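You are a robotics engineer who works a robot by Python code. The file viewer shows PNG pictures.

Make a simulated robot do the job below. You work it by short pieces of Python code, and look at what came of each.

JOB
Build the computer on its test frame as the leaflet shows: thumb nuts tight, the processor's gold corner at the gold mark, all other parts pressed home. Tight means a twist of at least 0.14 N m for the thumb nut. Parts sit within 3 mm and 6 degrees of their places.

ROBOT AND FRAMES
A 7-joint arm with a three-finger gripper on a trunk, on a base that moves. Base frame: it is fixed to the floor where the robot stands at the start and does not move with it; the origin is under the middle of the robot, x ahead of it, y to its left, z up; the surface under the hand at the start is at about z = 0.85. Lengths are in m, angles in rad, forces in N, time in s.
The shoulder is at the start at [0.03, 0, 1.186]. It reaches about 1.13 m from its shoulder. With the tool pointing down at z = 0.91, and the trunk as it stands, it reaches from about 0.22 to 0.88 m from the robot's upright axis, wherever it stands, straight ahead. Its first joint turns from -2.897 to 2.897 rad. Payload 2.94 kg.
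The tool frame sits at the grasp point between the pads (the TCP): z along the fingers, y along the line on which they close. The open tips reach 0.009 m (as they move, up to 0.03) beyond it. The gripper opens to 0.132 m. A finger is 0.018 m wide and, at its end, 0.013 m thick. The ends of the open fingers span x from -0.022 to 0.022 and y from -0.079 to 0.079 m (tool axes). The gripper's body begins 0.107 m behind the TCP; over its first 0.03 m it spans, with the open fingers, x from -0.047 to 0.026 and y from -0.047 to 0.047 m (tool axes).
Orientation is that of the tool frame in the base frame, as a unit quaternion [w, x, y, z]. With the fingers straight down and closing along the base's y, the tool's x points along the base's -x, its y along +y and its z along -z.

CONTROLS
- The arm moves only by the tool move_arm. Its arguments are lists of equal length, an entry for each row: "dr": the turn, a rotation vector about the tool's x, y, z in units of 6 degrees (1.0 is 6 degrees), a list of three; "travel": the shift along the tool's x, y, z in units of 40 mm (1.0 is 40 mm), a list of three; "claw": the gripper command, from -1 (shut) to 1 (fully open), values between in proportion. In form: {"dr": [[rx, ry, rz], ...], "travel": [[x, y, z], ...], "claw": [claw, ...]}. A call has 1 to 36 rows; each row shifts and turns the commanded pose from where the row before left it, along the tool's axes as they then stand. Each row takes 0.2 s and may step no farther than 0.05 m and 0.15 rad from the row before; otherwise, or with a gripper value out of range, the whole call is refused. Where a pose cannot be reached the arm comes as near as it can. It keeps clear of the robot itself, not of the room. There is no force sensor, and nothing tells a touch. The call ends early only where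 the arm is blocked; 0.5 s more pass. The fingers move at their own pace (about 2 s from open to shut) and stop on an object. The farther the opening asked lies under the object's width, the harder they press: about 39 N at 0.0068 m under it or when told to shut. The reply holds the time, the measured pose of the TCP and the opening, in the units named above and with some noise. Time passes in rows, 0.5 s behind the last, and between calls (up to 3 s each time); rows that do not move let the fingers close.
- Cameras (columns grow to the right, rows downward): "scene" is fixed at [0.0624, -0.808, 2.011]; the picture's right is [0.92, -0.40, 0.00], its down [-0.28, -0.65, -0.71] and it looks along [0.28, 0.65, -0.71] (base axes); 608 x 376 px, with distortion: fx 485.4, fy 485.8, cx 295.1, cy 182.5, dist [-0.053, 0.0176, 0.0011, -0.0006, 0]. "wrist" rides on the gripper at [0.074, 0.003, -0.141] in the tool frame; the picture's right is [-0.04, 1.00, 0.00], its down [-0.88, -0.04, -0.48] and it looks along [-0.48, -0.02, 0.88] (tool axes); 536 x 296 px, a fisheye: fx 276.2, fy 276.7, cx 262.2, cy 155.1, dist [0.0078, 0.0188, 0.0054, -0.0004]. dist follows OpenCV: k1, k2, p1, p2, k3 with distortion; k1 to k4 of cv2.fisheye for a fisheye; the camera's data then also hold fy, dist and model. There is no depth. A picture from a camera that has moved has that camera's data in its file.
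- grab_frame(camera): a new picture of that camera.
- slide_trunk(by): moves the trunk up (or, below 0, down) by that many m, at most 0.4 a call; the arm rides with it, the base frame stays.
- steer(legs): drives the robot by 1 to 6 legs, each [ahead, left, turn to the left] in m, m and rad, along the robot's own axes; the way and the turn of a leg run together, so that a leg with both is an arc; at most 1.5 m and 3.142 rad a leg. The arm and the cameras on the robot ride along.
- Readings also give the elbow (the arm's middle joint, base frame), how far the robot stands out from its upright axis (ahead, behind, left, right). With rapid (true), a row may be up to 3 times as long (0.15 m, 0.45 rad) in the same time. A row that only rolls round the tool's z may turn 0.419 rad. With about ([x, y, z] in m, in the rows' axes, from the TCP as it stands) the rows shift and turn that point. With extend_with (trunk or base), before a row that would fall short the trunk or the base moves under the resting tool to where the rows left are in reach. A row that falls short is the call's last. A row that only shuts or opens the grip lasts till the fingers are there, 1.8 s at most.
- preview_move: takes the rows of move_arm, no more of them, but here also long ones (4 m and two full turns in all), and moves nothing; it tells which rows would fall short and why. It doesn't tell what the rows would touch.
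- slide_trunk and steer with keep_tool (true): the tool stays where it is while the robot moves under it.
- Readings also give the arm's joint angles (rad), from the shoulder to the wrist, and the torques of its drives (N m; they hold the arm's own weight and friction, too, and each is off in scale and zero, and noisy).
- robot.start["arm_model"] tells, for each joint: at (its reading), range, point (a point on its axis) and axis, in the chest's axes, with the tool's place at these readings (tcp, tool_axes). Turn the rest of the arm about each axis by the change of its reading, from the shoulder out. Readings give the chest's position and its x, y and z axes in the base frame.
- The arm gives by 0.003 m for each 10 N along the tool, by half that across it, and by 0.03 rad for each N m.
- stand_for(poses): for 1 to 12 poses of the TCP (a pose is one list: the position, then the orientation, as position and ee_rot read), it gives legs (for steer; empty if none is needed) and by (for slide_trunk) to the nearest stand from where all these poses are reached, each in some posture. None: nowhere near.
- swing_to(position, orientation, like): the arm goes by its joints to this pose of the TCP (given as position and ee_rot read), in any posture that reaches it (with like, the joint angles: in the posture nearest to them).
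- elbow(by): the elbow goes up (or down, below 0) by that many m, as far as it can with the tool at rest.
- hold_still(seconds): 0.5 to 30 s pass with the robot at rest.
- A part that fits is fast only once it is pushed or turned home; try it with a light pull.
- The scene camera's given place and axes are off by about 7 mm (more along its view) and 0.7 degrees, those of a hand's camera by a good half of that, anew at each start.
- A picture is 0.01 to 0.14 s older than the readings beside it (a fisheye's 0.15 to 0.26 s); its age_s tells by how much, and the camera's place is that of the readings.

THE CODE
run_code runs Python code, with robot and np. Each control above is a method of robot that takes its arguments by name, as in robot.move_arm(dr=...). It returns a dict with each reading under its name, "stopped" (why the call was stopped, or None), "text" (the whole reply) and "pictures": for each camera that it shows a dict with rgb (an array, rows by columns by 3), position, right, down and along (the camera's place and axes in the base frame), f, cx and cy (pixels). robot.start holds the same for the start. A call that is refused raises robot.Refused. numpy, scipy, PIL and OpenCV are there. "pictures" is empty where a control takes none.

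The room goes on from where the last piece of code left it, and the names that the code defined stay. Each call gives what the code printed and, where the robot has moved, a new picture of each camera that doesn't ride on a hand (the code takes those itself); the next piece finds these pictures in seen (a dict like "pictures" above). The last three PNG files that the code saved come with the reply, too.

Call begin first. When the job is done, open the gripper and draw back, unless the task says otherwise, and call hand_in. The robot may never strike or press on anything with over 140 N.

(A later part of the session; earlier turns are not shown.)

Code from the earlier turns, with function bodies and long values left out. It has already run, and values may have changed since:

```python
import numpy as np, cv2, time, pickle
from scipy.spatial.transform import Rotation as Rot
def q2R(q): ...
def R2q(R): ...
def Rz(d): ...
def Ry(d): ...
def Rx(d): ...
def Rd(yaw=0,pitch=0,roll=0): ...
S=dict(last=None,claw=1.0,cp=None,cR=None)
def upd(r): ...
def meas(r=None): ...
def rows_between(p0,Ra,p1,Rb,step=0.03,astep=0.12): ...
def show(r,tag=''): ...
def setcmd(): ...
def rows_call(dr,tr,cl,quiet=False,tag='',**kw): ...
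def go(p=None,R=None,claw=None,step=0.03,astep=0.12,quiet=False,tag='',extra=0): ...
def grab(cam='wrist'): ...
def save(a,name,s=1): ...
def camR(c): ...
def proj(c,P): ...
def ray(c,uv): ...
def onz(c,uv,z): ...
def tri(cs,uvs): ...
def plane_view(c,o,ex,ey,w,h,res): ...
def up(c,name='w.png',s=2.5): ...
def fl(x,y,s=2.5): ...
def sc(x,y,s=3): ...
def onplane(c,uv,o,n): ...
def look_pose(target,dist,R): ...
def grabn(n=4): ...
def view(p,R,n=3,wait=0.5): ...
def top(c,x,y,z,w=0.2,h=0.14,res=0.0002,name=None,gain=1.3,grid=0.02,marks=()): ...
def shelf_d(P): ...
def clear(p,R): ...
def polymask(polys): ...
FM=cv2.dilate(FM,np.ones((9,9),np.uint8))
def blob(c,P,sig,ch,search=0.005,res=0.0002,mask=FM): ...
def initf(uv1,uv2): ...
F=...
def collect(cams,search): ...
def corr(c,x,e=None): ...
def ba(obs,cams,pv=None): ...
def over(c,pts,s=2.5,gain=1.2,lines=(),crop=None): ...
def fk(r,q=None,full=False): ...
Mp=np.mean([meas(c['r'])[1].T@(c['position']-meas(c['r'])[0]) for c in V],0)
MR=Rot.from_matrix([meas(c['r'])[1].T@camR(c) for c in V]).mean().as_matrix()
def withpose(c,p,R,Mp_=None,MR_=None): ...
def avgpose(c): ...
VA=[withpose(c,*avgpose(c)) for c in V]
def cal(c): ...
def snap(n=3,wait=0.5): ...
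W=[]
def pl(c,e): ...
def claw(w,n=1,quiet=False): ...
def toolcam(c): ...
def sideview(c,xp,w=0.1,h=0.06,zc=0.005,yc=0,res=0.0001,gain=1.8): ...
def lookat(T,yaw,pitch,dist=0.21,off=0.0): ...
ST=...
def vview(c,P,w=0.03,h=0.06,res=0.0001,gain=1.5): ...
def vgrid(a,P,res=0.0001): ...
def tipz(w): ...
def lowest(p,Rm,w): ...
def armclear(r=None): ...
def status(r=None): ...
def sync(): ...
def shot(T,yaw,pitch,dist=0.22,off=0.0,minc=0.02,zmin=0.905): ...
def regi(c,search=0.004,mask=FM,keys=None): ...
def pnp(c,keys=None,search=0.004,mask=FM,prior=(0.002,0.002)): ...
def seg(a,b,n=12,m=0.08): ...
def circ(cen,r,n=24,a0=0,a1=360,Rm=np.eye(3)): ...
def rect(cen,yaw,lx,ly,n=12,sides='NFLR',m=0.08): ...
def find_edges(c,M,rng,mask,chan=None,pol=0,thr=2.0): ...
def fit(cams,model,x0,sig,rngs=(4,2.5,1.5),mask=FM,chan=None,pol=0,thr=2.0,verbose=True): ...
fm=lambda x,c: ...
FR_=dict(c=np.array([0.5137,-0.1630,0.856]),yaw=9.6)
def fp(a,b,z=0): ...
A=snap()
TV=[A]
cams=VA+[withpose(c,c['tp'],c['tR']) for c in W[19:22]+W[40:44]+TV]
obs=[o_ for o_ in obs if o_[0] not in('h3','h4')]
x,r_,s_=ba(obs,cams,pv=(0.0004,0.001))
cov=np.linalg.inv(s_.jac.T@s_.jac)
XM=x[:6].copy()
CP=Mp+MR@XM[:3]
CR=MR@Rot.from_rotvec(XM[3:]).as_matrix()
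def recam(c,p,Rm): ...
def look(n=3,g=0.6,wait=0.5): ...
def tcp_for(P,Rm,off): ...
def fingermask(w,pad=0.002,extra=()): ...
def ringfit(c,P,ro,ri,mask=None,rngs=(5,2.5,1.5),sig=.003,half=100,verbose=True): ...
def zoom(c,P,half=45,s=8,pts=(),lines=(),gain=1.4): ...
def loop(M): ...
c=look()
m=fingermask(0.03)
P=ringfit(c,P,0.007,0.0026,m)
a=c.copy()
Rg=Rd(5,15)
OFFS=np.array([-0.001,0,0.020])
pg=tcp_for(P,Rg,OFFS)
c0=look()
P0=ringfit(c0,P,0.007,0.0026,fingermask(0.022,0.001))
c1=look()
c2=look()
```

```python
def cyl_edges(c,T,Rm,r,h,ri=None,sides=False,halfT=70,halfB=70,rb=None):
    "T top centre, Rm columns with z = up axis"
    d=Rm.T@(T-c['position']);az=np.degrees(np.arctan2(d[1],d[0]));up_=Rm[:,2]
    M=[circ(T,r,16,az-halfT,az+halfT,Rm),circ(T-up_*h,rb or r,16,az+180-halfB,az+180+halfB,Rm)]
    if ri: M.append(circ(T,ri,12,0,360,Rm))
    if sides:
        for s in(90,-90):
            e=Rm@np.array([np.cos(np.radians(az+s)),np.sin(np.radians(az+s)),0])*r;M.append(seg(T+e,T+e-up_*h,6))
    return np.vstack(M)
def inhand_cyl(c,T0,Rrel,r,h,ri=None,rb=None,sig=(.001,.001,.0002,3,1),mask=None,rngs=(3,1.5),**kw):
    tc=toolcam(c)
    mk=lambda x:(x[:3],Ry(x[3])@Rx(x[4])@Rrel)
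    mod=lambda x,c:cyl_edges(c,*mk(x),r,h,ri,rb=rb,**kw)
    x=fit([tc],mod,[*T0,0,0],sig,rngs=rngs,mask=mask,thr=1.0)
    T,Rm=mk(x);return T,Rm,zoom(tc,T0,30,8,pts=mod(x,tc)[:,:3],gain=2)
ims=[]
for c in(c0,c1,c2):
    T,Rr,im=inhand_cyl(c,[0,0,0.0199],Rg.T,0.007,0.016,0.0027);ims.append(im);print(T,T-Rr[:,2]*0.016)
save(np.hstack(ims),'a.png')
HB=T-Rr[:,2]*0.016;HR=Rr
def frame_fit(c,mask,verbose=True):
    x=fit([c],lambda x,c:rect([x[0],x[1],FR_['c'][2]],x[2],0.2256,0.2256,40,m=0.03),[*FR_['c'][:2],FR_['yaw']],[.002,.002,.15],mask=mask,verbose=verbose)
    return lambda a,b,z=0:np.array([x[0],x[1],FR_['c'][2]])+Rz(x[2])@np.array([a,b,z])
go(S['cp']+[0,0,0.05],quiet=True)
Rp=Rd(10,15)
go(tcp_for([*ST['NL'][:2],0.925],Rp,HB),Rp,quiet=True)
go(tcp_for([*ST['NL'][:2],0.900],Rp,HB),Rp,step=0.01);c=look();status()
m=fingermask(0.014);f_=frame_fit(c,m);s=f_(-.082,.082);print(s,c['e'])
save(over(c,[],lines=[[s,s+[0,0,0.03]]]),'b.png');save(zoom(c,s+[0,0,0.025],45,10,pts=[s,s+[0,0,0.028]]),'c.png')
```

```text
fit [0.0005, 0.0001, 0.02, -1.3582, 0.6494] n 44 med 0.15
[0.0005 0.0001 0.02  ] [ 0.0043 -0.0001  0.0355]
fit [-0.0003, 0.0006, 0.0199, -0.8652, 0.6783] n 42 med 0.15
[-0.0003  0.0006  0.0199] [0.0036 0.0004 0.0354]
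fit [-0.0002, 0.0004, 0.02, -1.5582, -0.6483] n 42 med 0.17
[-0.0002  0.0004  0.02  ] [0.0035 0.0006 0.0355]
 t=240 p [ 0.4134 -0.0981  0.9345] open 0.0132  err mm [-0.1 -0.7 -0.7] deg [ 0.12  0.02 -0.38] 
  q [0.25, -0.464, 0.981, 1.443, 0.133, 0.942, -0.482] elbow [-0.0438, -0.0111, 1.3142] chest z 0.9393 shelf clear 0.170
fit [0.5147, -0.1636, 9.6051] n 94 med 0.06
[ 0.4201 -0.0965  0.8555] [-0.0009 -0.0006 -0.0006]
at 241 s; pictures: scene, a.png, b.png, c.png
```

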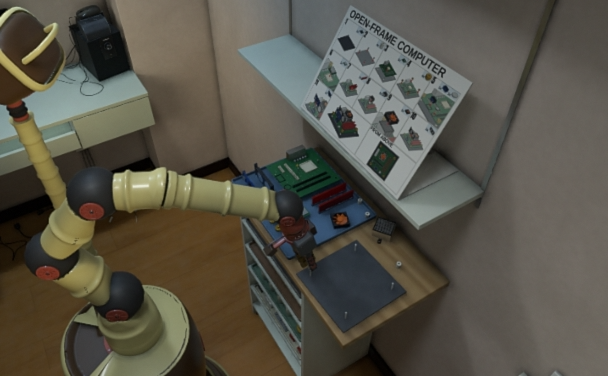

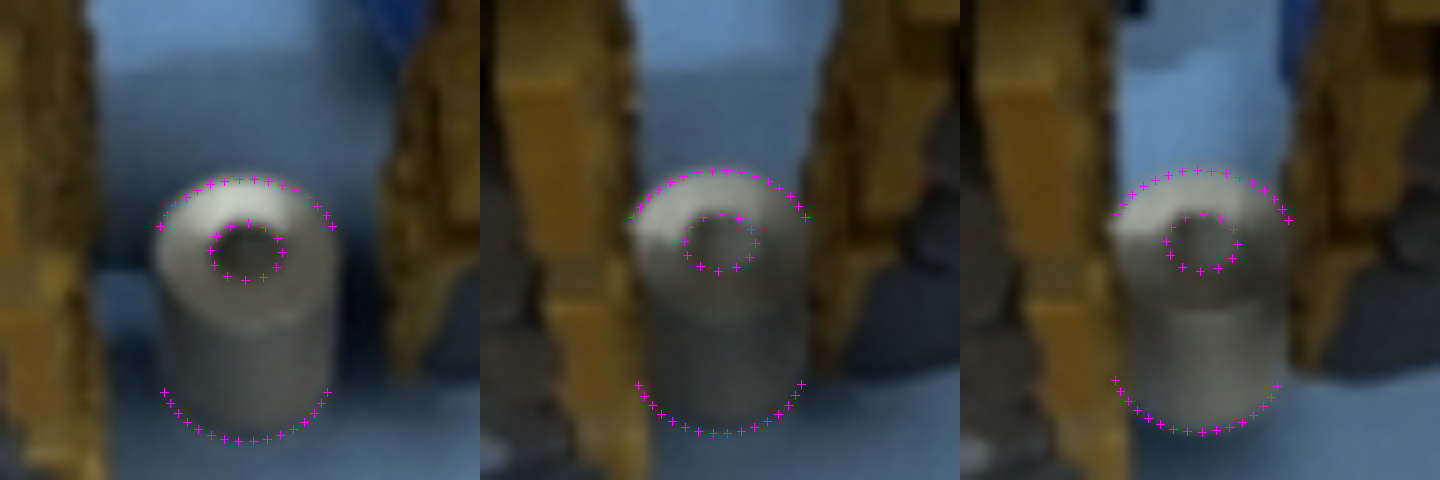

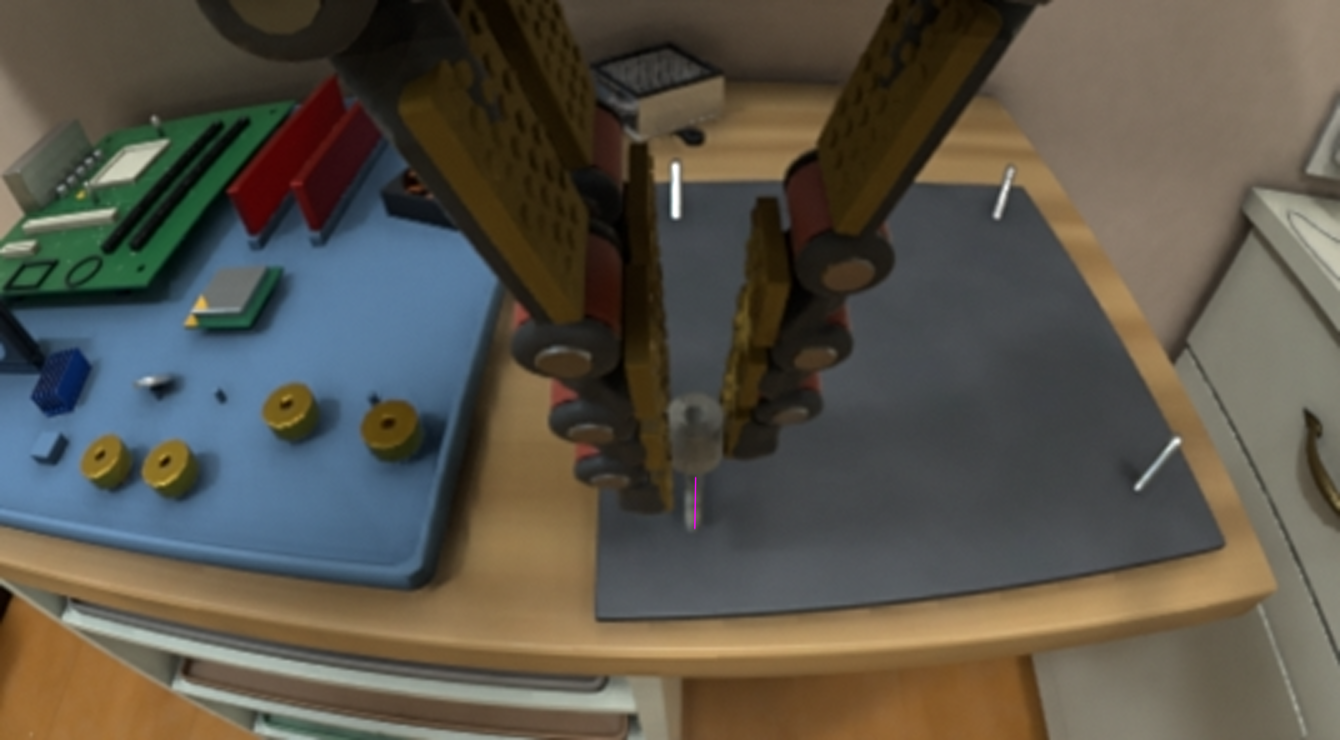

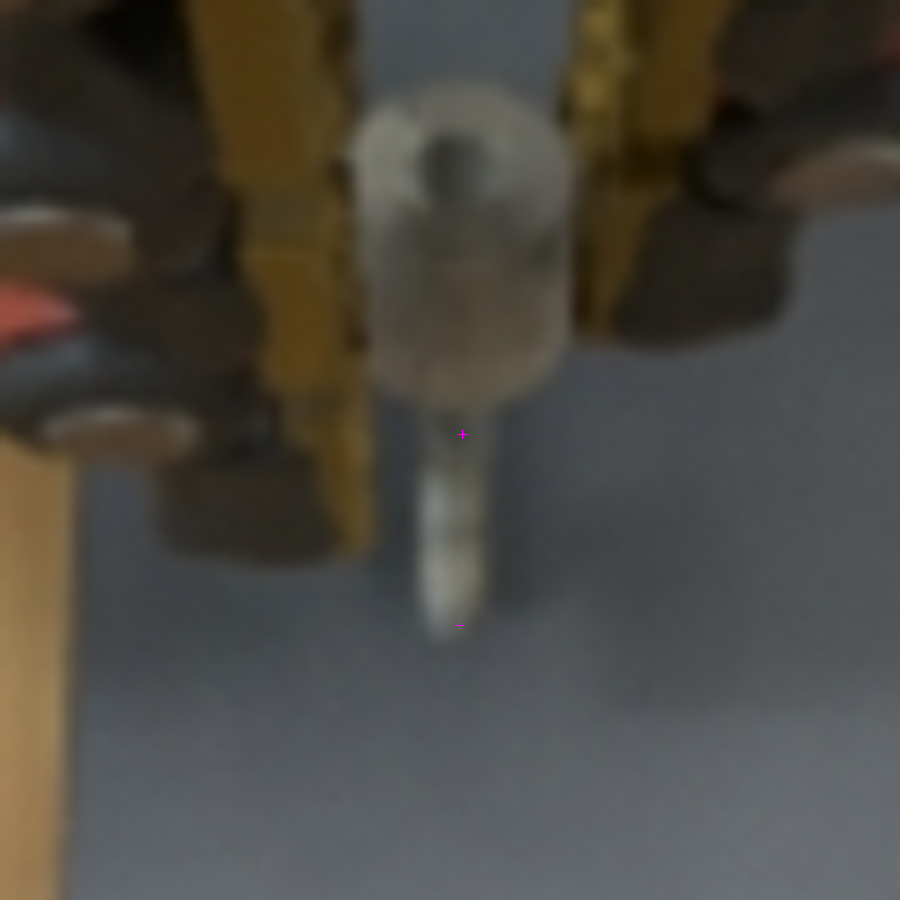

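```python
def stud_edges(c,b,z0=0.003,z1=0.022,r=0.0025,base=True):
    d=b-c['position'];az=np.degrees(np.arctan2(d[1],d[0]));M=[]
    for s in(90,-90):
        e=np.array([np.cos(np.radians(az+s)),np.sin(np.radians(az+s)),0])*r;M.append(seg(b+e+[0,0,z0],b+e+[0,0,z1],10,0))
    if base: M.append(circ(b,r,5,az+150,az+210))
    return np.vstack(M)
SG=dict(NL=(-1,1),NR=(-1,-1),FL=(1,1),FR=(1,-1))
def frame_reg(c,mask):
    "camera moved so that the frame lies at its nominal place"
    def mk(x,c):
        return rect([x[0],x[1],x[3]],x[2],0.2256,0.2256,40,m=0.03)
    x=fit([c],mk,[*FR_['c'][:2],FR_['yaw'],FR_['c'][2]],[.002,.002,.15,.0005],mask=mask,verbose=False)
    Q=Rz(FR_['yaw']-x[2]);o_=np.array([x[0],x[1],x[3]])
    return recam(c,FR_['c']+Q@(c['tp']-o_),Q@c['tR']),x
m10=fingermask(0.10)
for k,idx in dict(NL=[8,9,10],NR=[11,12,13],FR=[14,15],FL=[16,17]).items():
    cs=[frame_reg(recam(W[i],W[i]['tp'],W[i]['tR']),m10) for i in idx];print([q[1].round(4) for q in cs]);cs=[q[0] for q in cs]
    a,b=SG[k]
    fit(cs,lambda x,c:stud_edges(c,fp(x[0],x[1]),r=x[2],base=False),[a*.082,b*.082,.0025],[.002,.002,.001],rngs=(2.5,1.5),mask=None)
cc=frame_reg(c,m)[0]
fit([cc],lambda x,c:stud_edges(c,fp(x[0],x[1]),r=x[2]),[-.082,.082,.0025],[.002,.002,.001],rngs=(2.5,1.5),mask=None)
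```

```text
[array([ 0.515 , -0.1633,  9.6879,  0.8544]), array([ 0.5125, -0.1644,  9.65  ,  0.8565]), array([ 0.5147, -0.1648,  9.6544,  0.8542])]
fit [-0.0813, 0.083, 0.0023] n 50 med 0.29
[array([ 0.5139, -0.1631,  9.4613,  0.8547]), array([ 0.5127, -0.1633,  9.6109,  0.8562]), array([ 0.5142, -0.1613,  9.2918,  0.8556])]
fit [-0.0811, -0.0825, 0.0025] n 51 med 0.01
[array([ 0.514 , -0.1604,  9.5759,  0.8559]), array([ 0.5153, -0.1645,  9.5864,  0.8561])]
fit [0.0824, -0.0823, 0.0011] n 40 med 0.18
[array([ 0.5128, -0.1643,  9.6126,  0.8563]), array([ 0.5145, -0.1632,  9.4584,  0.8553])]
fit [0.0812, 0.0823, 0.0009] n 40 med 0.09
fit [-0.0806, 0.0825, 0.0023] n 25 med 0.07
at 241 s; pictures: none, as the robot has not moved
```

```python
s=f_(-.0813,.0826);print(s)
def hb(z,xy=None,R=None,step=0.003):
    R=S['cR'] if R is None else R
    return go(tcp_for([*(s[:2] if xy is None else xy),z],R,HB),R,step=step,quiet=True)
def rd(n=2):
    c=snap(n);e=(c['tp']-S['cp'])*1e3;print('  err',e.round(1),'rot',np.degrees(Rot.from_matrix(c['tR']@S['cR'].T).as_rotvec()).round(2),'tau',c['r']['joint torques'],'open',c['r']['opening']);return c
ims=[]
for z in(0.890,0.886,0.883,0.880):
    hb(z);c=rd();ims.append(zoom(toolcam(c),HB,30,6,gain=2))
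save(np.hstack(ims),'a.png')
```

```text
[ 0.4207 -0.0957  0.8555]
  err [-0.5  0.5  0.4] rot [ 0.11  0.01 -0.37] tau [0.75, -16.04, -29.31, -13.7, 0.25, -0.71, 0.03] open 0.0132
  err [-0.8 -0.7  0.9] rot [ 0.11  0.05 -0.36] tau [0.69, -15.0, -29.01, -13.39, 0.11, -0.7, -0.04] open 0.0132
  err [-0.8 -0.6 -0.3] rot [ 0.01  0.13 -0.43] tau [0.71, -16.0, -30.34, -14.58, 0.22, -1.61, 0.04] open 0.0132
  err [-0.9 -0.  -0.1] rot [ 0.13  0.04 -0.43] tau [0.5, -16.63, -28.92, -13.07, 0.2, -0.85, -0.01] open 0.0132
at 246 s; pictures: scene, a.png
```

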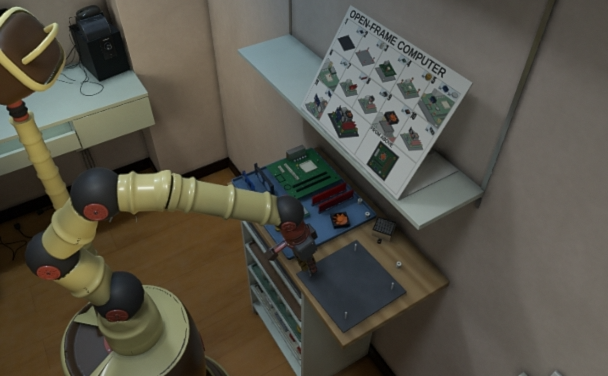

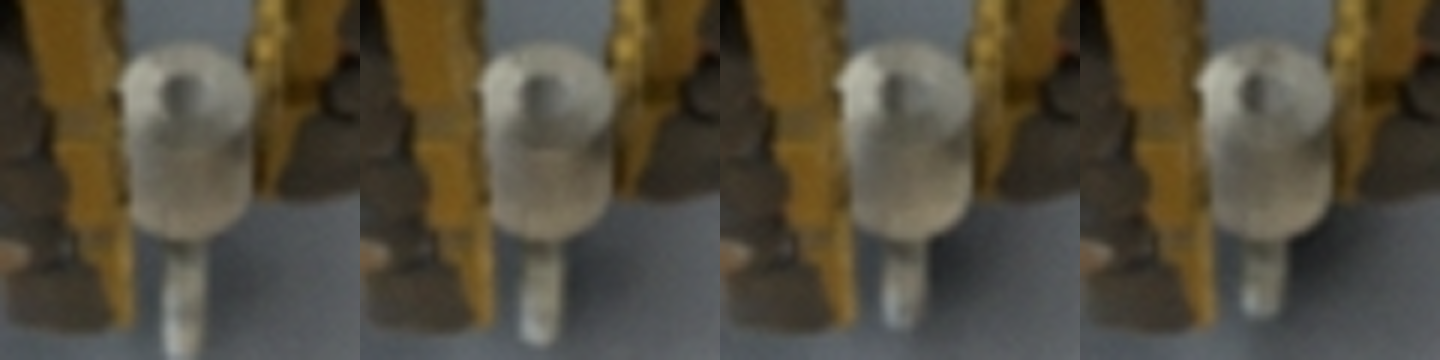

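```python
ims=[]
for z in(0.876,0.871,0.865,0.858):
    hb(z);c=rd();ims.append(zoom(toolcam(c),HB,30,6,gain=2))
    if (c['tp']-S['cp'])[2]>0.0017: break
save(np.hstack(ims),'a.png')
```

```text
err [-0.9 -1.1  0.6] rot [ 0.24  0.03 -0.4 ] tau [0.65, -15.76, -29.57, -14.12, 0.22, -1.83, 0.0] open 0.0132
  err [-0.2 -0.1  0.5] rot [ 0.23  0.04 -0.37] tau [0.94, -15.94, -29.35, -13.92, 0.04, -1.68, 0.0] open 0.0132
  err [-0.4 -0.7 -0.1] rot [ 0.16  0.04 -0.4 ] tau [0.59, -15.74, -29.67, -13.96, 0.22, -1.57, 0.01] open 0.0132
  err [-0.2 -0.6  0.3] rot [ 0.29  0.02 -0.46] tau [0.95, -16.06, -29.76, -14.06, 0.04, -1.66, -0.04] open 0.0132
at 251 s; pictures: scene, a.png
```

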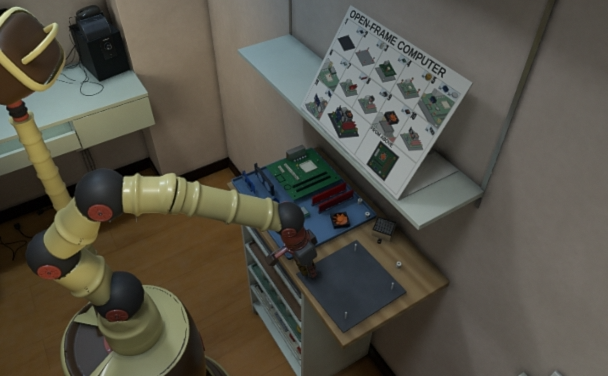

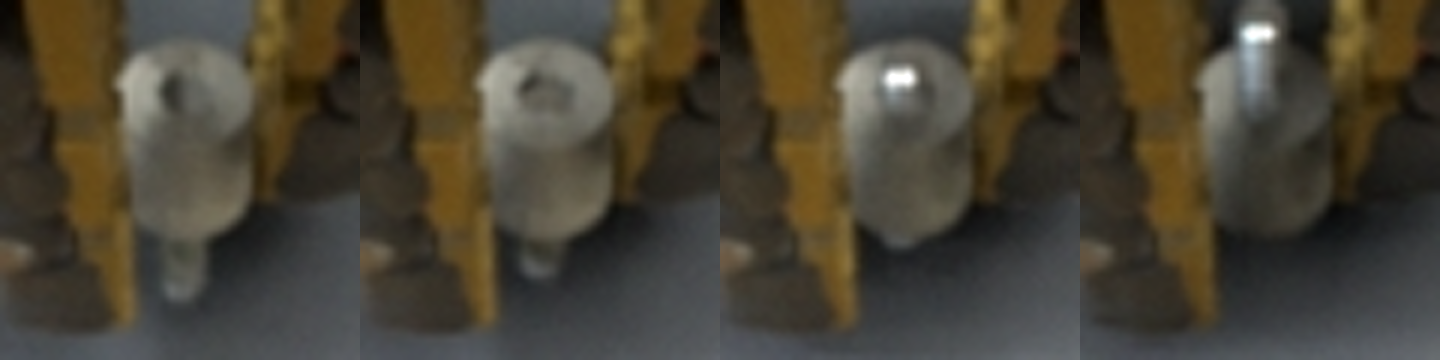

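```python
for z in(0.856,0.8545,0.853):
    hb(z);c=rd()
hb(0.855);claw(0.024)
go(S['cp']+[0,0,0.035],step=0.01);c=look();save(zoom(c,s+[0,0,0.015],45,8),'a.png')
P=ringfit(c,s+[0,0,0.016],0.007,0.0027,fingermask(0.024,0.001));print(P-s)
```

```text
err [-0.7 -0.3  1.2] rot [ 0.31  0.06 -0.42] tau [1.11, -14.32, -27.16, -13.32, -0.03, -1.63, -0.01] open 0.0132
  err [-0.7 -0.4  2.7] rot [ 0.32  0.05 -0.41] tau [1.23, -13.34, -26.44, -12.41, -0.12, -1.81, 0.06] open 0.0132
  err [-0.7 -0.4  4.1] rot [ 0.25  0.03 -0.36] tau [1.21, -11.88, -25.51, -11.78, -0.12, -1.86, -0.01] open 0.0132
claw 0.0240 t=256 p [ 0.4147 -0.0987  0.892 ] open 0.0246  err mm [-0.4 -1.4  1.8] deg [0.15 0.14 0.2 ] 
 t=257 p [ 0.4153 -0.0963  0.9256] open 0.0246  err mm [0.2 1.  0.4] deg [0.05 0.13 0.07] 
fit [0.4213, -0.0961, 0.007, 0.0032] n 39 med 0.13
[ 0.0006 -0.0004  0.016 ]
at 257 s; pictures: scene, a.png
```

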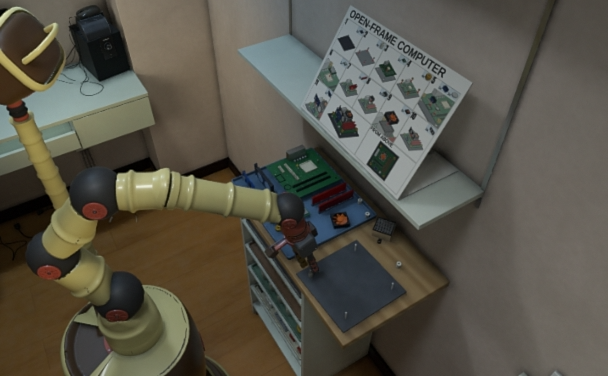

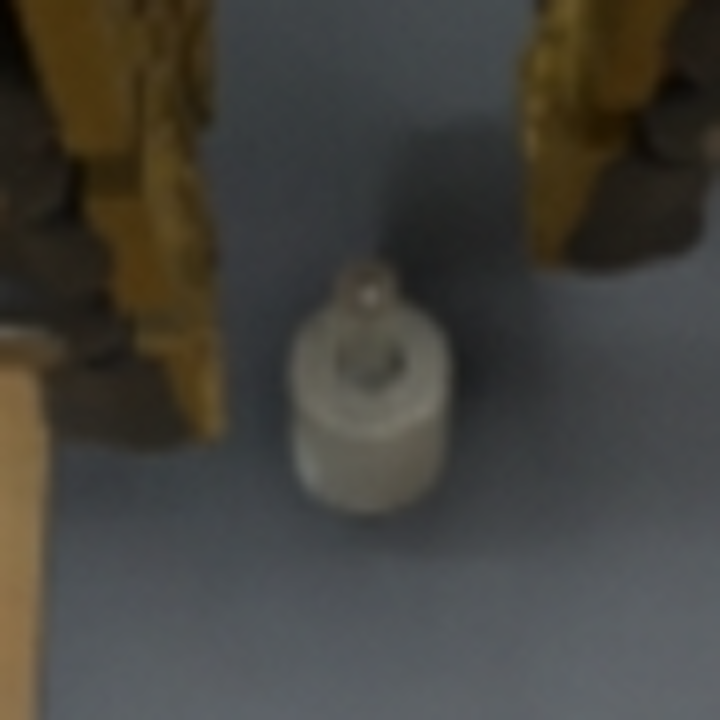

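```python
go(S['cp']+[0,0,0.01],quiet=True)
go([0.47,-0.16,0.93],Rd(5,30));status()
r=upd(robot.elbow(by=-0.2));status();look()
sc_=grab('scene');sc_['rgb']=np.mean([grab('scene')['rgb'].astype(float) for i in range(4)],0)
p_,R_,J=fk(S['last'],full=True);print(J,S['last']['elbow'],meas()[0]-meas()[1][:,2]*0.268)
def arm_view(sc_,J):
    w,j5,j4=J[5],J[4],J[3];ax=(j5-w)/np.linalg.norm(j5-w);d=(w+j5)/2-sc_['position'];e=np.cross(ax,d);e/=np.linalg.norm(e)
    if e[2]>0:e=-e
    a=np.clip(plane_view(sc_,w+ax*0.2,-ax,e,0.6,0.2,0.0004)*1.3,0,255).astype(np.uint8).copy()
    for k in range(-8,9,2): cv2.line(a,(0,250+k*25),(1500,250+k*25),(0,255,255),1);cv2.putText(a,str(-k*10),(2,248+k*25),0,0.4,(0,255,255),1)
    for k in range(0,10): cv2.line(a,(1250-k*125,0),(1250-k*125,500),(255,0,255),1)
    return a
save(arm_view(sc_,J),'a.png')
```

```text
t=260 p [ 0.4699 -0.1611  0.93  ] open 0.0246  err mm [-0.1 -1.1  0. ] deg [-0.03 -0.05 -0.02] 
  q [0.386, -0.44, 1.042, 1.408, 0.368, 0.684, -0.707] elbow [-0.0288, -0.0249, 1.3037] chest z 0.939 shelf clear 0.189
  q [0.386, -0.749, 1.609, 0.925, 0.295, 0.899, -0.604] elbow [-0.0502, -0.0186, 1.2118] chest z 0.9332 shelf clear 0.190
[[-0.0914 -0.002   0.7562]
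 [-0.0914 -0.0023  0.9342]
 [-0.2327  0.0545  1.098 ]
 [-0.0502 -0.0194  1.2117]
 [ 0.0778 -0.0711  1.2232]
 [ 0.3317 -0.1736  1.1616]
 [ 0.3667 -0.1705  1.101 ]] [-0.0497, -0.0189, 1.2112] [ 0.3379 -0.1714  1.1596]
at 262 s; pictures: scene, a.png
```

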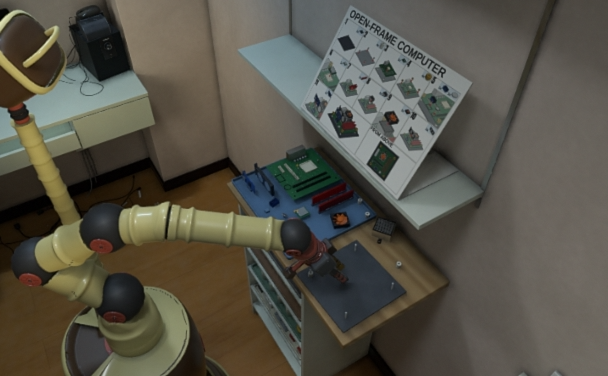

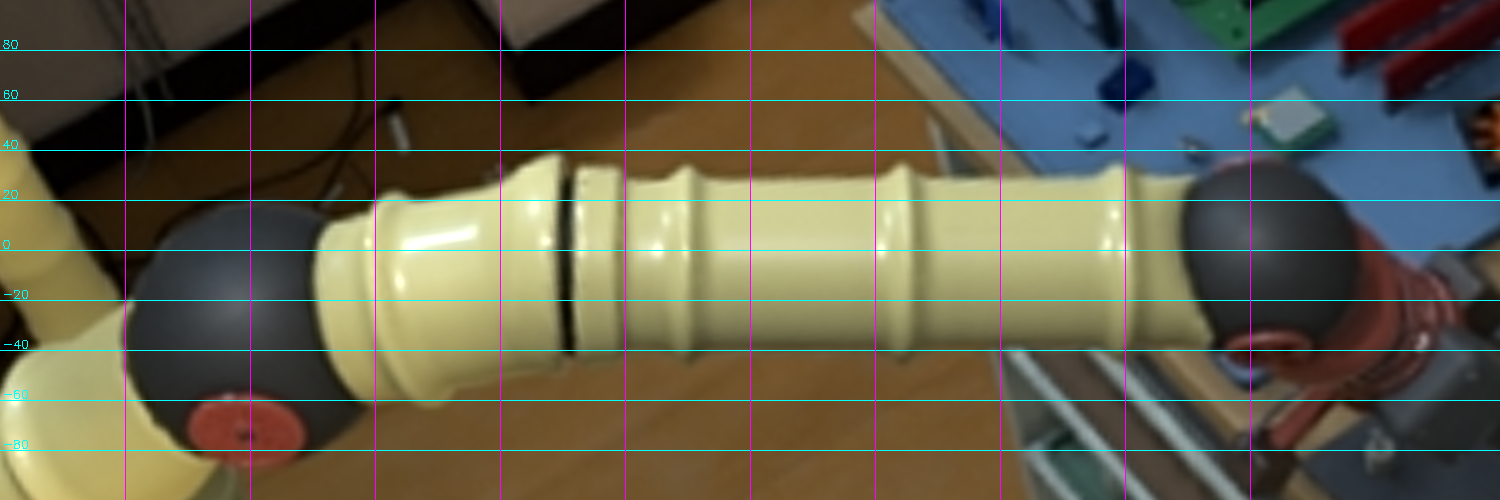

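```python
def armclear(r=None,p=None,Rm=None):
    r=r or S['last'];p0,R0_=meas(r);_,_,J=fk(r,full=True);w0=p0-R0_[:,2]*0.268
    j5=J[4]+(w0-J[5]);w=w0 if p is None else p-Rm[:,2]*0.268
    j5=j5+(w-w0)*[1,1,0.5]
    return min([shelf_d(w)-0.043]+[shelf_d(w+(j5-w)*t)-0.040 for t in np.linspace(0.15,1,18)])
def gmove(p,Rm=None,minc=0.010,chunk=0.03,step=0.012,low=0.02):
    p=np.array(p,float);Rm=S['cR'] if Rm is None else Rm
    pa,Ra=S['cp'].copy(),S['cR'].copy();rv=Rot.from_matrix(Ra.T@Rm).as_rotvec()
    wa=pa-Ra[:,2]*0.268;wb=p-Rm[:,2]*0.268
    n=int(max(1,np.ceil(max(np.linalg.norm(p-pa),np.linalg.norm(wb-wa),np.linalg.norm(rv)*0.15)/chunk)))
    mc=1
    for i in range(1,n+1):
        pi=pa+(p-pa)*i/n;Ri=Ra@Rot.from_rotvec(rv*i/n).as_matrix()
        cl=armclear(None,pi,Ri)
        if cl<low and cl<shelf_d(pi-Ri[:,2]*0.268)-0.043-0.001:
            upd(robot.elbow(by=-0.1));cl=armclear(None,pi,Ri)
        if cl<minc and cl<armclear()-0.0005:
            status();raise RuntimeError('shelf too near: %.3f at step %d/%d'%(cl,i,n))
        r=go(pi,Ri,step=step,astep=0.06,quiet=True);mc=min(mc,armclear())
        if r['stopped']: raise RuntimeError('stopped')
    print('gmove min clear %.3f'%mc,end=' ');status()
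claw(0.03)
P=F['s4'][0].copy()
gmove(tcp_for([0.55,-0.175,0.875],Rd(0,30),OFFS),Rd(0,30))
Rg=Rd(0,27)
gmove(tcp_for(P+[0,0,0.022],Rg,OFFS),Rg);c=look()
P=ringfit(c,P,0.007,0.0028,fingermask(0.03));print(P,c['e']);save(over(c,[P]),'a.png')
```

```text
claw 0.0300 t=263 p [ 0.4703 -0.1615  0.9297] open 0.0303  err mm [-0.3 -1.5  2.9] deg [-0.17  0.06  0.06] 
gmove min clear 0.133   q [0.342, -0.469, 1.574, 0.799, 0.253, 0.749, -0.487] elbow [0.0228, -0.0387, 1.2279] chest z 0.9622 shelf clear 0.133
gmove min clear 0.022   q [0.267, 0.019, 1.278, 0.483, 0.159, 0.901, -0.337] elbow [0.1294, -0.0561, 1.1957] chest z 0.9503 shelf clear 0.022
fit [0.6697, -0.1699, 0.0071, 0.0027] n 40 med 0.12
[ 0.6697 -0.1699  0.8656] [-0.0004 -0.0011  0.0028]
at 273 s; pictures: scene, a.png
```

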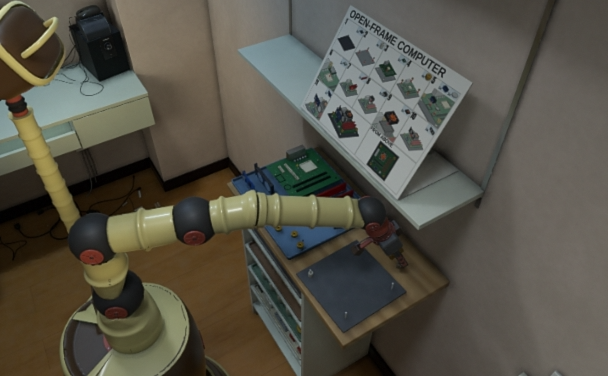

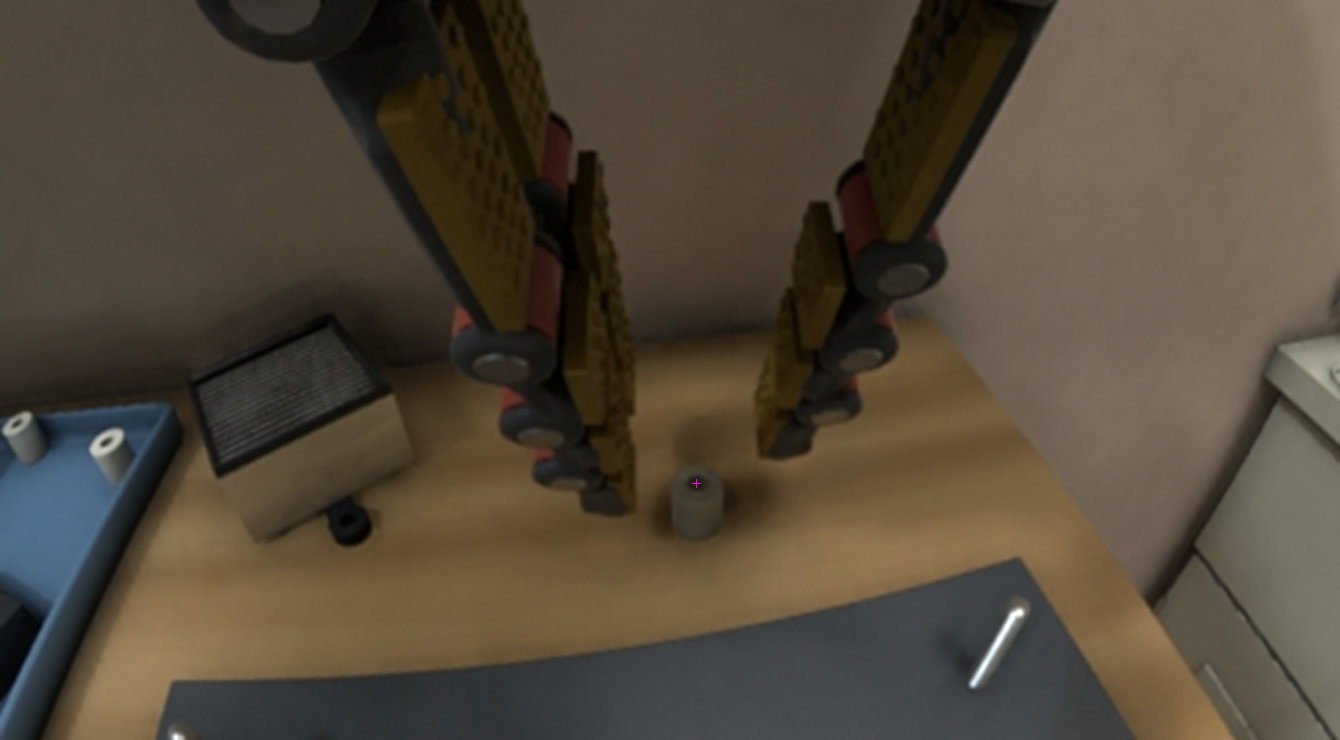

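```python
Rg=Rd(0,17);OFFS=np.array([-0.0005,0,0.0207])
pg=tcp_for(P,Rg,OFFS);print(pg,lowest(pg,Rg,0.02))
gmove(pg+[0,0,0.005],Rg,chunk=0.015);c=look();P=ringfit(c,P,0.007,0.0028,fingermask(0.03));print(P,c['e'])
claw(0.022);pg=tcp_for(P,Rg,OFFS)
go(pg,Rg,step=0.003);c0=look();P0=ringfit(c0,P,0.007,0.0028,fingermask(0.022,0.001));T0=c0['tR'].T@(P0-c0['tp']);print(P0,T0,c0['e']);status()
save(zoom(c0,P0,45,8,pts=[P0],gain=2),'a.png')
```

```text
[ 0.6631 -0.1699  0.8852] 0.8512786411301904
gmove min clear 0.014   q [0.248, 0.218, 1.269, 0.148, 0.079, 1.211, -0.258] elbow [0.176, -0.0691, 1.1382] chest z 0.9411 shelf clear 0.014
fit [0.6707, -0.169, 0.007, 0.0028] n 40 med 0.11
[ 0.6707 -0.169   0.8656] [0.0007 0.0007 0.0036]
claw 0.0220 t=280 p [ 0.6626 -0.1694  0.8924] open 0.0223  err mm [-1.3 -0.2 -1.4] deg [ 0.16 -0.02 -0.32] 
 t=281 p [ 0.6631 -0.1689  0.8833] open 0.0223  err mm [-1.1  0.1 -1.9] deg [ 0.28 -0.25 -0.31] 
fit [0.6691, -0.1689, 0.0069, 0.0028] n 40 med 0.14
[ 0.6691 -0.1689  0.8656] [-0.0002 -0.      0.0184] [-0.0006  0.0001 -0.0022]
  q [0.248, 0.223, 1.29, 0.178, 0.082, 1.157, -0.264] elbow [0.1777, -0.0664, 1.154] chest z 0.9629 shelf clear 0.022
at 282 s; pictures: scene, a.png
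```

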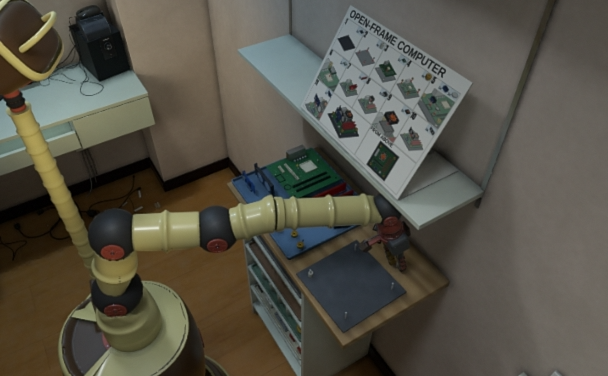

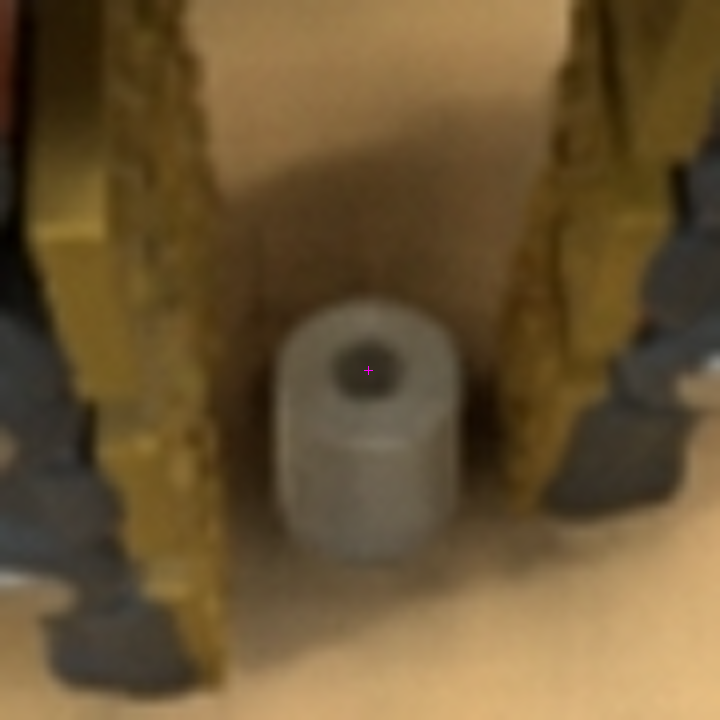

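```python
P=P0;pg=tcp_for(P,Rg,OFFS)
go(pg,Rg);c0=look();P0=ringfit(c0,P,0.007,0.0028,fingermask(0.022,0.001));T0=c0['tR'].T@(P0-c0['tp']);print(P0,T0,c0['e']);status()
assert np.abs(T0-OFFS).max()<0.0012
claw(0.011);c1=look()
go(S['cp']+[0,0,0.004],step=0.004);status()
Tp=S['cp']+S['cR']@T0
R2=Rd(0,30)
gmove(tcp_for(Tp+[-0.005,0,0.012],R2,T0),R2,chunk=0.015,minc=0.008)
gmove(tcp_for([0.56,-0.18,0.895],R2,T0),R2);c2=look()
ims=[]
for c in(c0,c1,c2):
    T,Rr,im=inhand_cyl(c,T0,Rg.T,0.007,0.016,0.0028);ims.append(im);print(T,T-Rr[:,2]*0.016)
save(np.hstack(ims),'a.png');HB=T-Rr[:,2]*0.016
```

```text
t=282 p [ 0.6632 -0.1688  0.8833] open 0.0223  err mm [ 0.6  0.1 -1.9] deg [ 0.29 -0.25 -0.42] 
fit [0.6702, -0.1688, 0.007, 0.0028] n 40 med 0.12
[ 0.6702 -0.1688  0.8656] [-0.0016  0.0003  0.02  ] [ 0.0003 -0.0004 -0.0017]
  q [0.248, 0.22, 1.293, 0.18, 0.082, 1.157, -0.264] elbow [0.1758, -0.0674, 1.1554] chest z 0.9628 shelf clear 0.022
claw 0.0110 t=284 p [ 0.6609 -0.1684  0.8852] open 0.0127  err mm [-1.9  0.7  1. ] deg [ 0.32 -0.02  0.16] 
 t=285 p [ 0.6614 -0.1682  0.8889] open 0.0127  err mm [-0.6  0.7  0.3] deg [0.23 0.09 0.03] 
  q [0.25, 0.218, 1.286, 0.182, 0.084, 1.166, -0.272] elbow [0.1761, -0.0684, 1.1565] chest z 0.9629 shelf clear 0.016
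gmove min clear 0.019   q [0.271, -0.059, 1.555, 0.244, 0.168, 0.895, -0.337] elbow [0.1148, -0.0562, 1.163] chest z 0.9628 shelf clear 0.043
gmove min clear 0.056   q [0.344, -0.482, 1.684, 0.606, 0.223, 0.841, -0.445] elbow [0.0215, -0.0407, 1.2034] chest z 0.9631 shelf clear 0.117
fit [-0.0036, 0.0001, 0.0245, -4.0545, -1.1707] n 44 med 0.16
[-0.0036  0.0001  0.0245] [0.     0.0004 0.0401]
fit [-0.0016, 0.0003, 0.0202, -4.1656, 0.1424] n 44 med 0.26
[-0.0016  0.0003  0.0202] [0.002  0.0003 0.0358]
fit [-0.0016, 0.0003, 0.02, -0.3356, 0.4529] n 43 med 0.13
[-0.0016  0.0003  0.02  ] [0.0029 0.0002 0.0354]
at 294 s; pictures: scene, a.png
```

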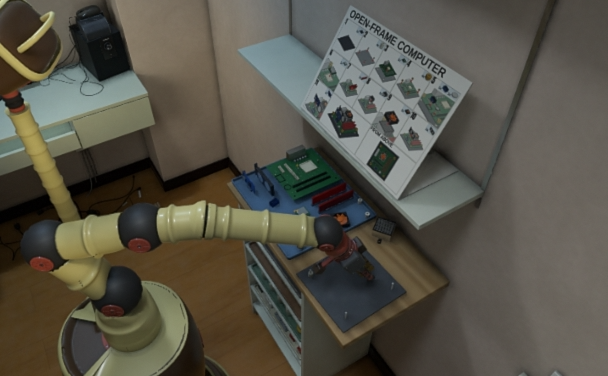

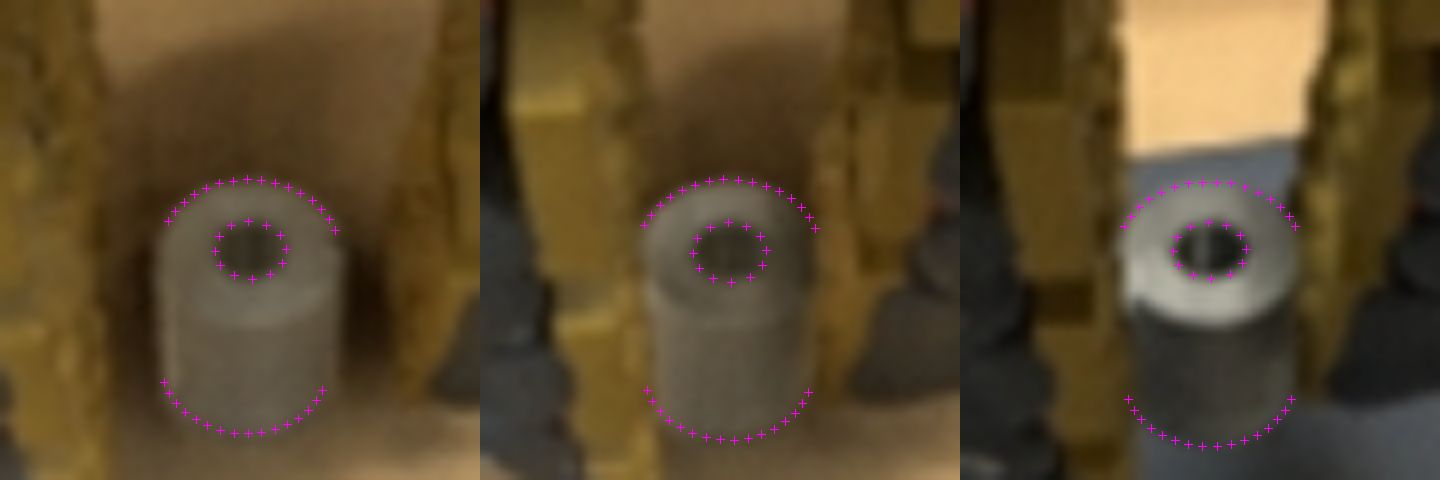

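```python
def fit(cams,model,x0,sig,rngs=(4,2.5,1.5),mask=FM,chan=None,pol=0,thr=2.0,verbose=True):
    x0=np.array(x0,float);sig=np.array(sig,float);z=np.zeros(len(x0))
    for rng in rngs:
        E=[find_edges(c,model(x0+z*sig,c),rng,mask,chan,pol,thr) for c in cams]
        def raw(z):
            xx=x0+z*sig
            return np.concatenate([(((proj(c,model(xx,c)[:,:3])-e)*nn).sum(1))[ok] for c,(e,nn,ok) in zip(cams,E)])
        for sc_ in (max(rng/2,0.4),max(rng/4,0.35),0.35,0.35):
            r=raw(z);Jm=np.stack([(raw(z+1e-3*e)-r)/1e-3 for e in np.eye(len(z))],1)
            w=1/(1+(r/sc_)**2)/0.35**2
            z=z-np.linalg.solve(Jm.T@(Jm*w[:,None])+np.eye(len(z)),Jm.T@(w*r)+z)
    r=raw(z);x=x0+z*sig
    if verbose: print('fit',np.round(x,4).tolist(),'n',len(r),'med %.2f'%(np.median(np.abs(r)) if len(r) else -1))
    return x
SA=dict(NL=(-.0815,.0824),NR=(-.0815,-.0822),FL=(.082,.0823),FR=(.0822,-.0822))
def over_stud(k,Rh,zh=0.902):
    global s,f_,c
    gmove(tcp_for([*fp(*SA[k])[:2],zh],Rh,HB),Rh);c=look();m=fingermask(0.014)
    f_=frame_fit(c,m);s=f_(*SA[k]);print(s,c['e'])
    save(over(c,[],lines=[[s,s+[0,0,0.03]]]),'b.png');save(zoom(c,s+[0,0,0.025],45,10,pts=[s,s+[0,0,0.015],s+[0,0,0.028]],gain=1.8),'c.png')
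gmove(tcp_for([0.56,-0.19,0.902],Rd(5,26),HB),Rd(5,26))
over_stud('FR',Rd(5,24))
```

```text
gmove min clear 0.097   q [0.37, -0.389, 1.587, 0.559, 0.237, 0.979, -0.545] elbow [0.0382, -0.052, 1.214] chest z 0.9631 shelf clear 0.097
gmove min clear 0.045   q [0.398, -0.096, 1.393, 0.398, 0.218, 1.073, -0.548] elbow [0.0975, -0.0804, 1.1944] chest z 0.95 shelf clear 0.045
fit [0.5138, -0.1626, 9.6657] n 64 med 0.13
[ 0.6086 -0.2298  0.8555] [-0.0011  0.0007 -0.0003]
at 299 s; pictures: scene, b.png, c.png
```

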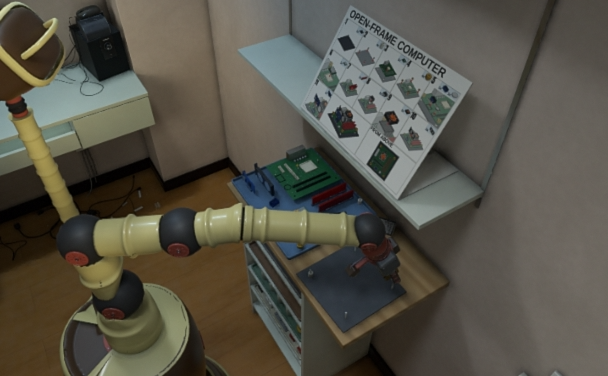

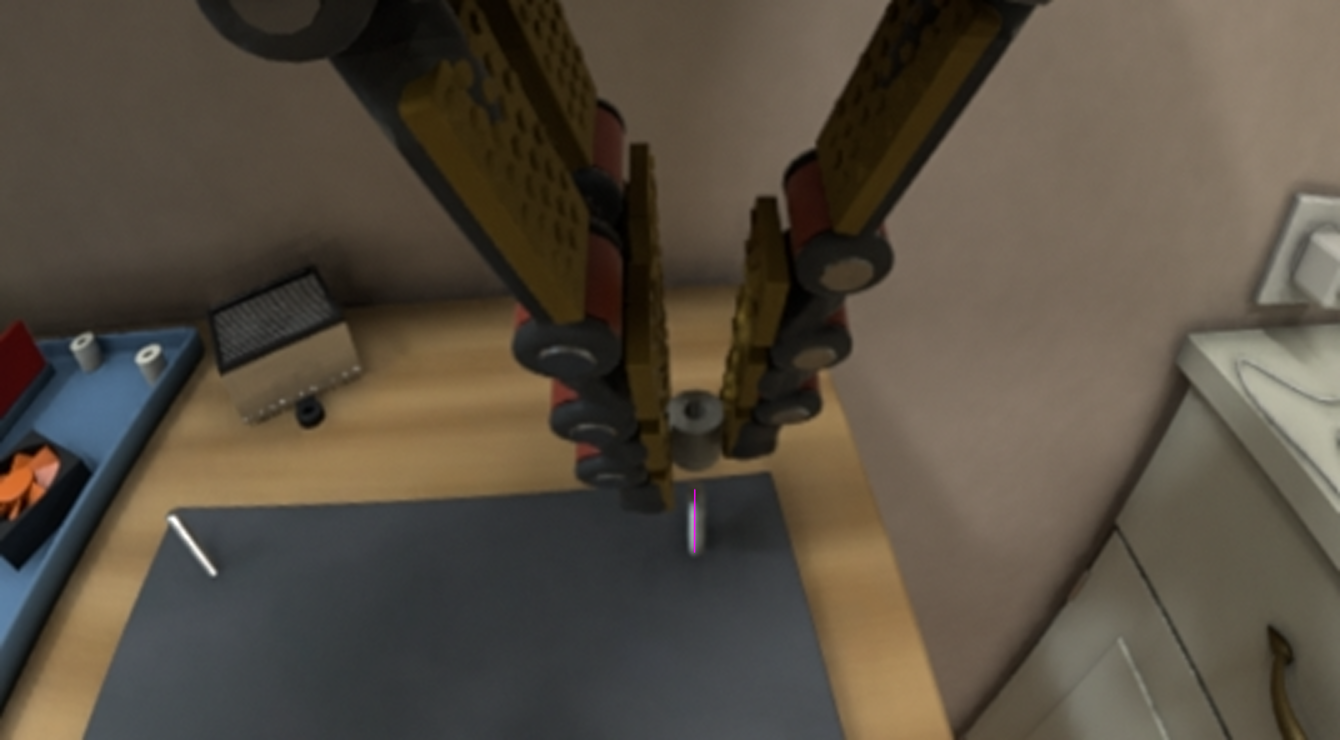

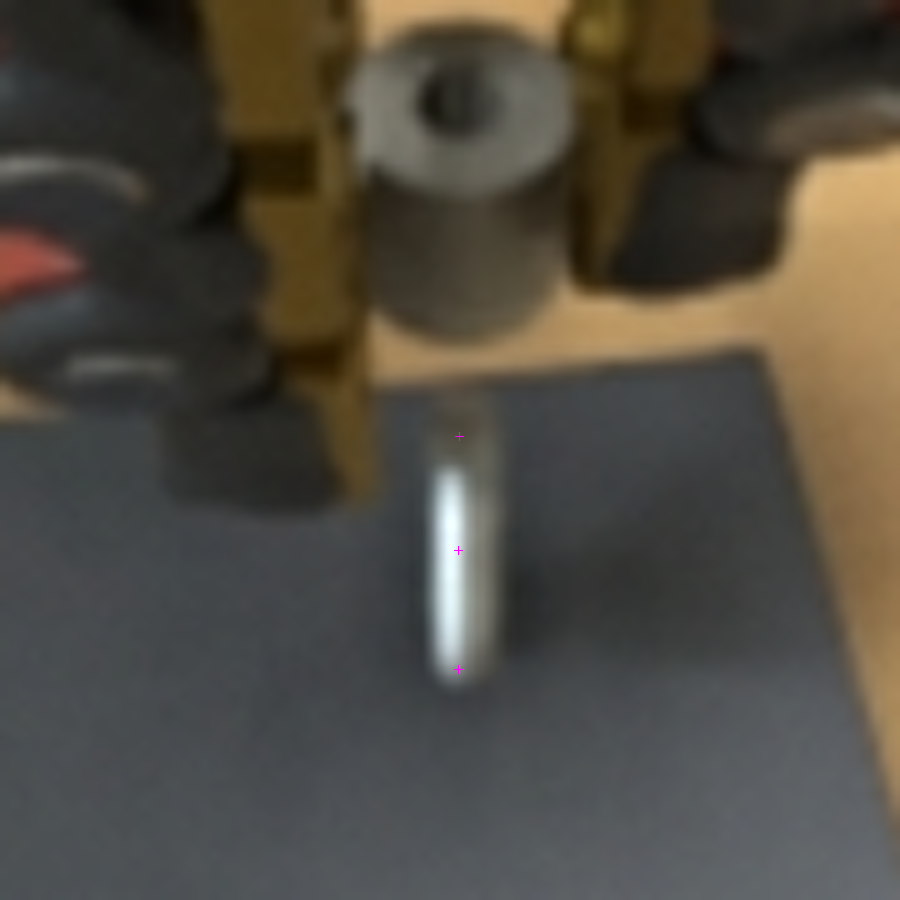

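```python
SA['FR']=(.0822,-.0826);s=f_(*SA['FR'])
Rp=Rd(5,18)
gmove(tcp_for([*s[:2],0.890],Rp,HB),Rp,chunk=0.015,low=0.012);c=look();f_=frame_fit(c,fingermask(0.014));s=f_(*SA['FR']);print(s,c['e'])
ims=[zoom(c,s+[0,0,0.03],30,6,pts=[s+[0,0,0.01],s+[0,0,0.02]],gain=2)]
def insert(zs,tol=0.0017):
    for z in zs:
        hb(z);c=rd();ims.append(zoom(toolcam(c),HB,30,6,gain=2))
        if (c['tp']-S['cp'])[2]>tol: print('blocked at',z);return False
    return True
insert((0.888,0.884,0.880))
save(np.hstack(ims),'a.png');status()
```

```text
gmove min clear 0.016   q [0.374, 0.023, 1.295, 0.37, 0.148, 1.164, -0.494] elbow [0.1268, -0.0843, 1.1898] chest z 0.95 shelf clear 0.016
fit [0.5139, -0.1626, 9.5986] n 57 med 0.14
[ 0.6088 -0.2303  0.8555] [ 0.0008  0.0014 -0.0008]
  err [ 0.  -1.1 -1.4] rot [-0.09 -0.22 -0.25] tau [0.8, -30.62, -35.79, -14.08, 0.28, -0.91, -0.02] open 0.0127
  err [ 0.4 -1.2  2.2] rot [-0.13 -0.22 -0.29] tau [0.36, -25.79, -31.59, -12.71, 0.1, -1.31, 0.05] open 0.0122
blocked at 0.884
  q [0.375, 0.028, 1.295, 0.37, 0.15, 1.161, -0.497] elbow [0.1271, -0.0875, 1.1878] chest z 0.9487 shelf clear 0.018
at 305 s; pictures: scene, a.png
```

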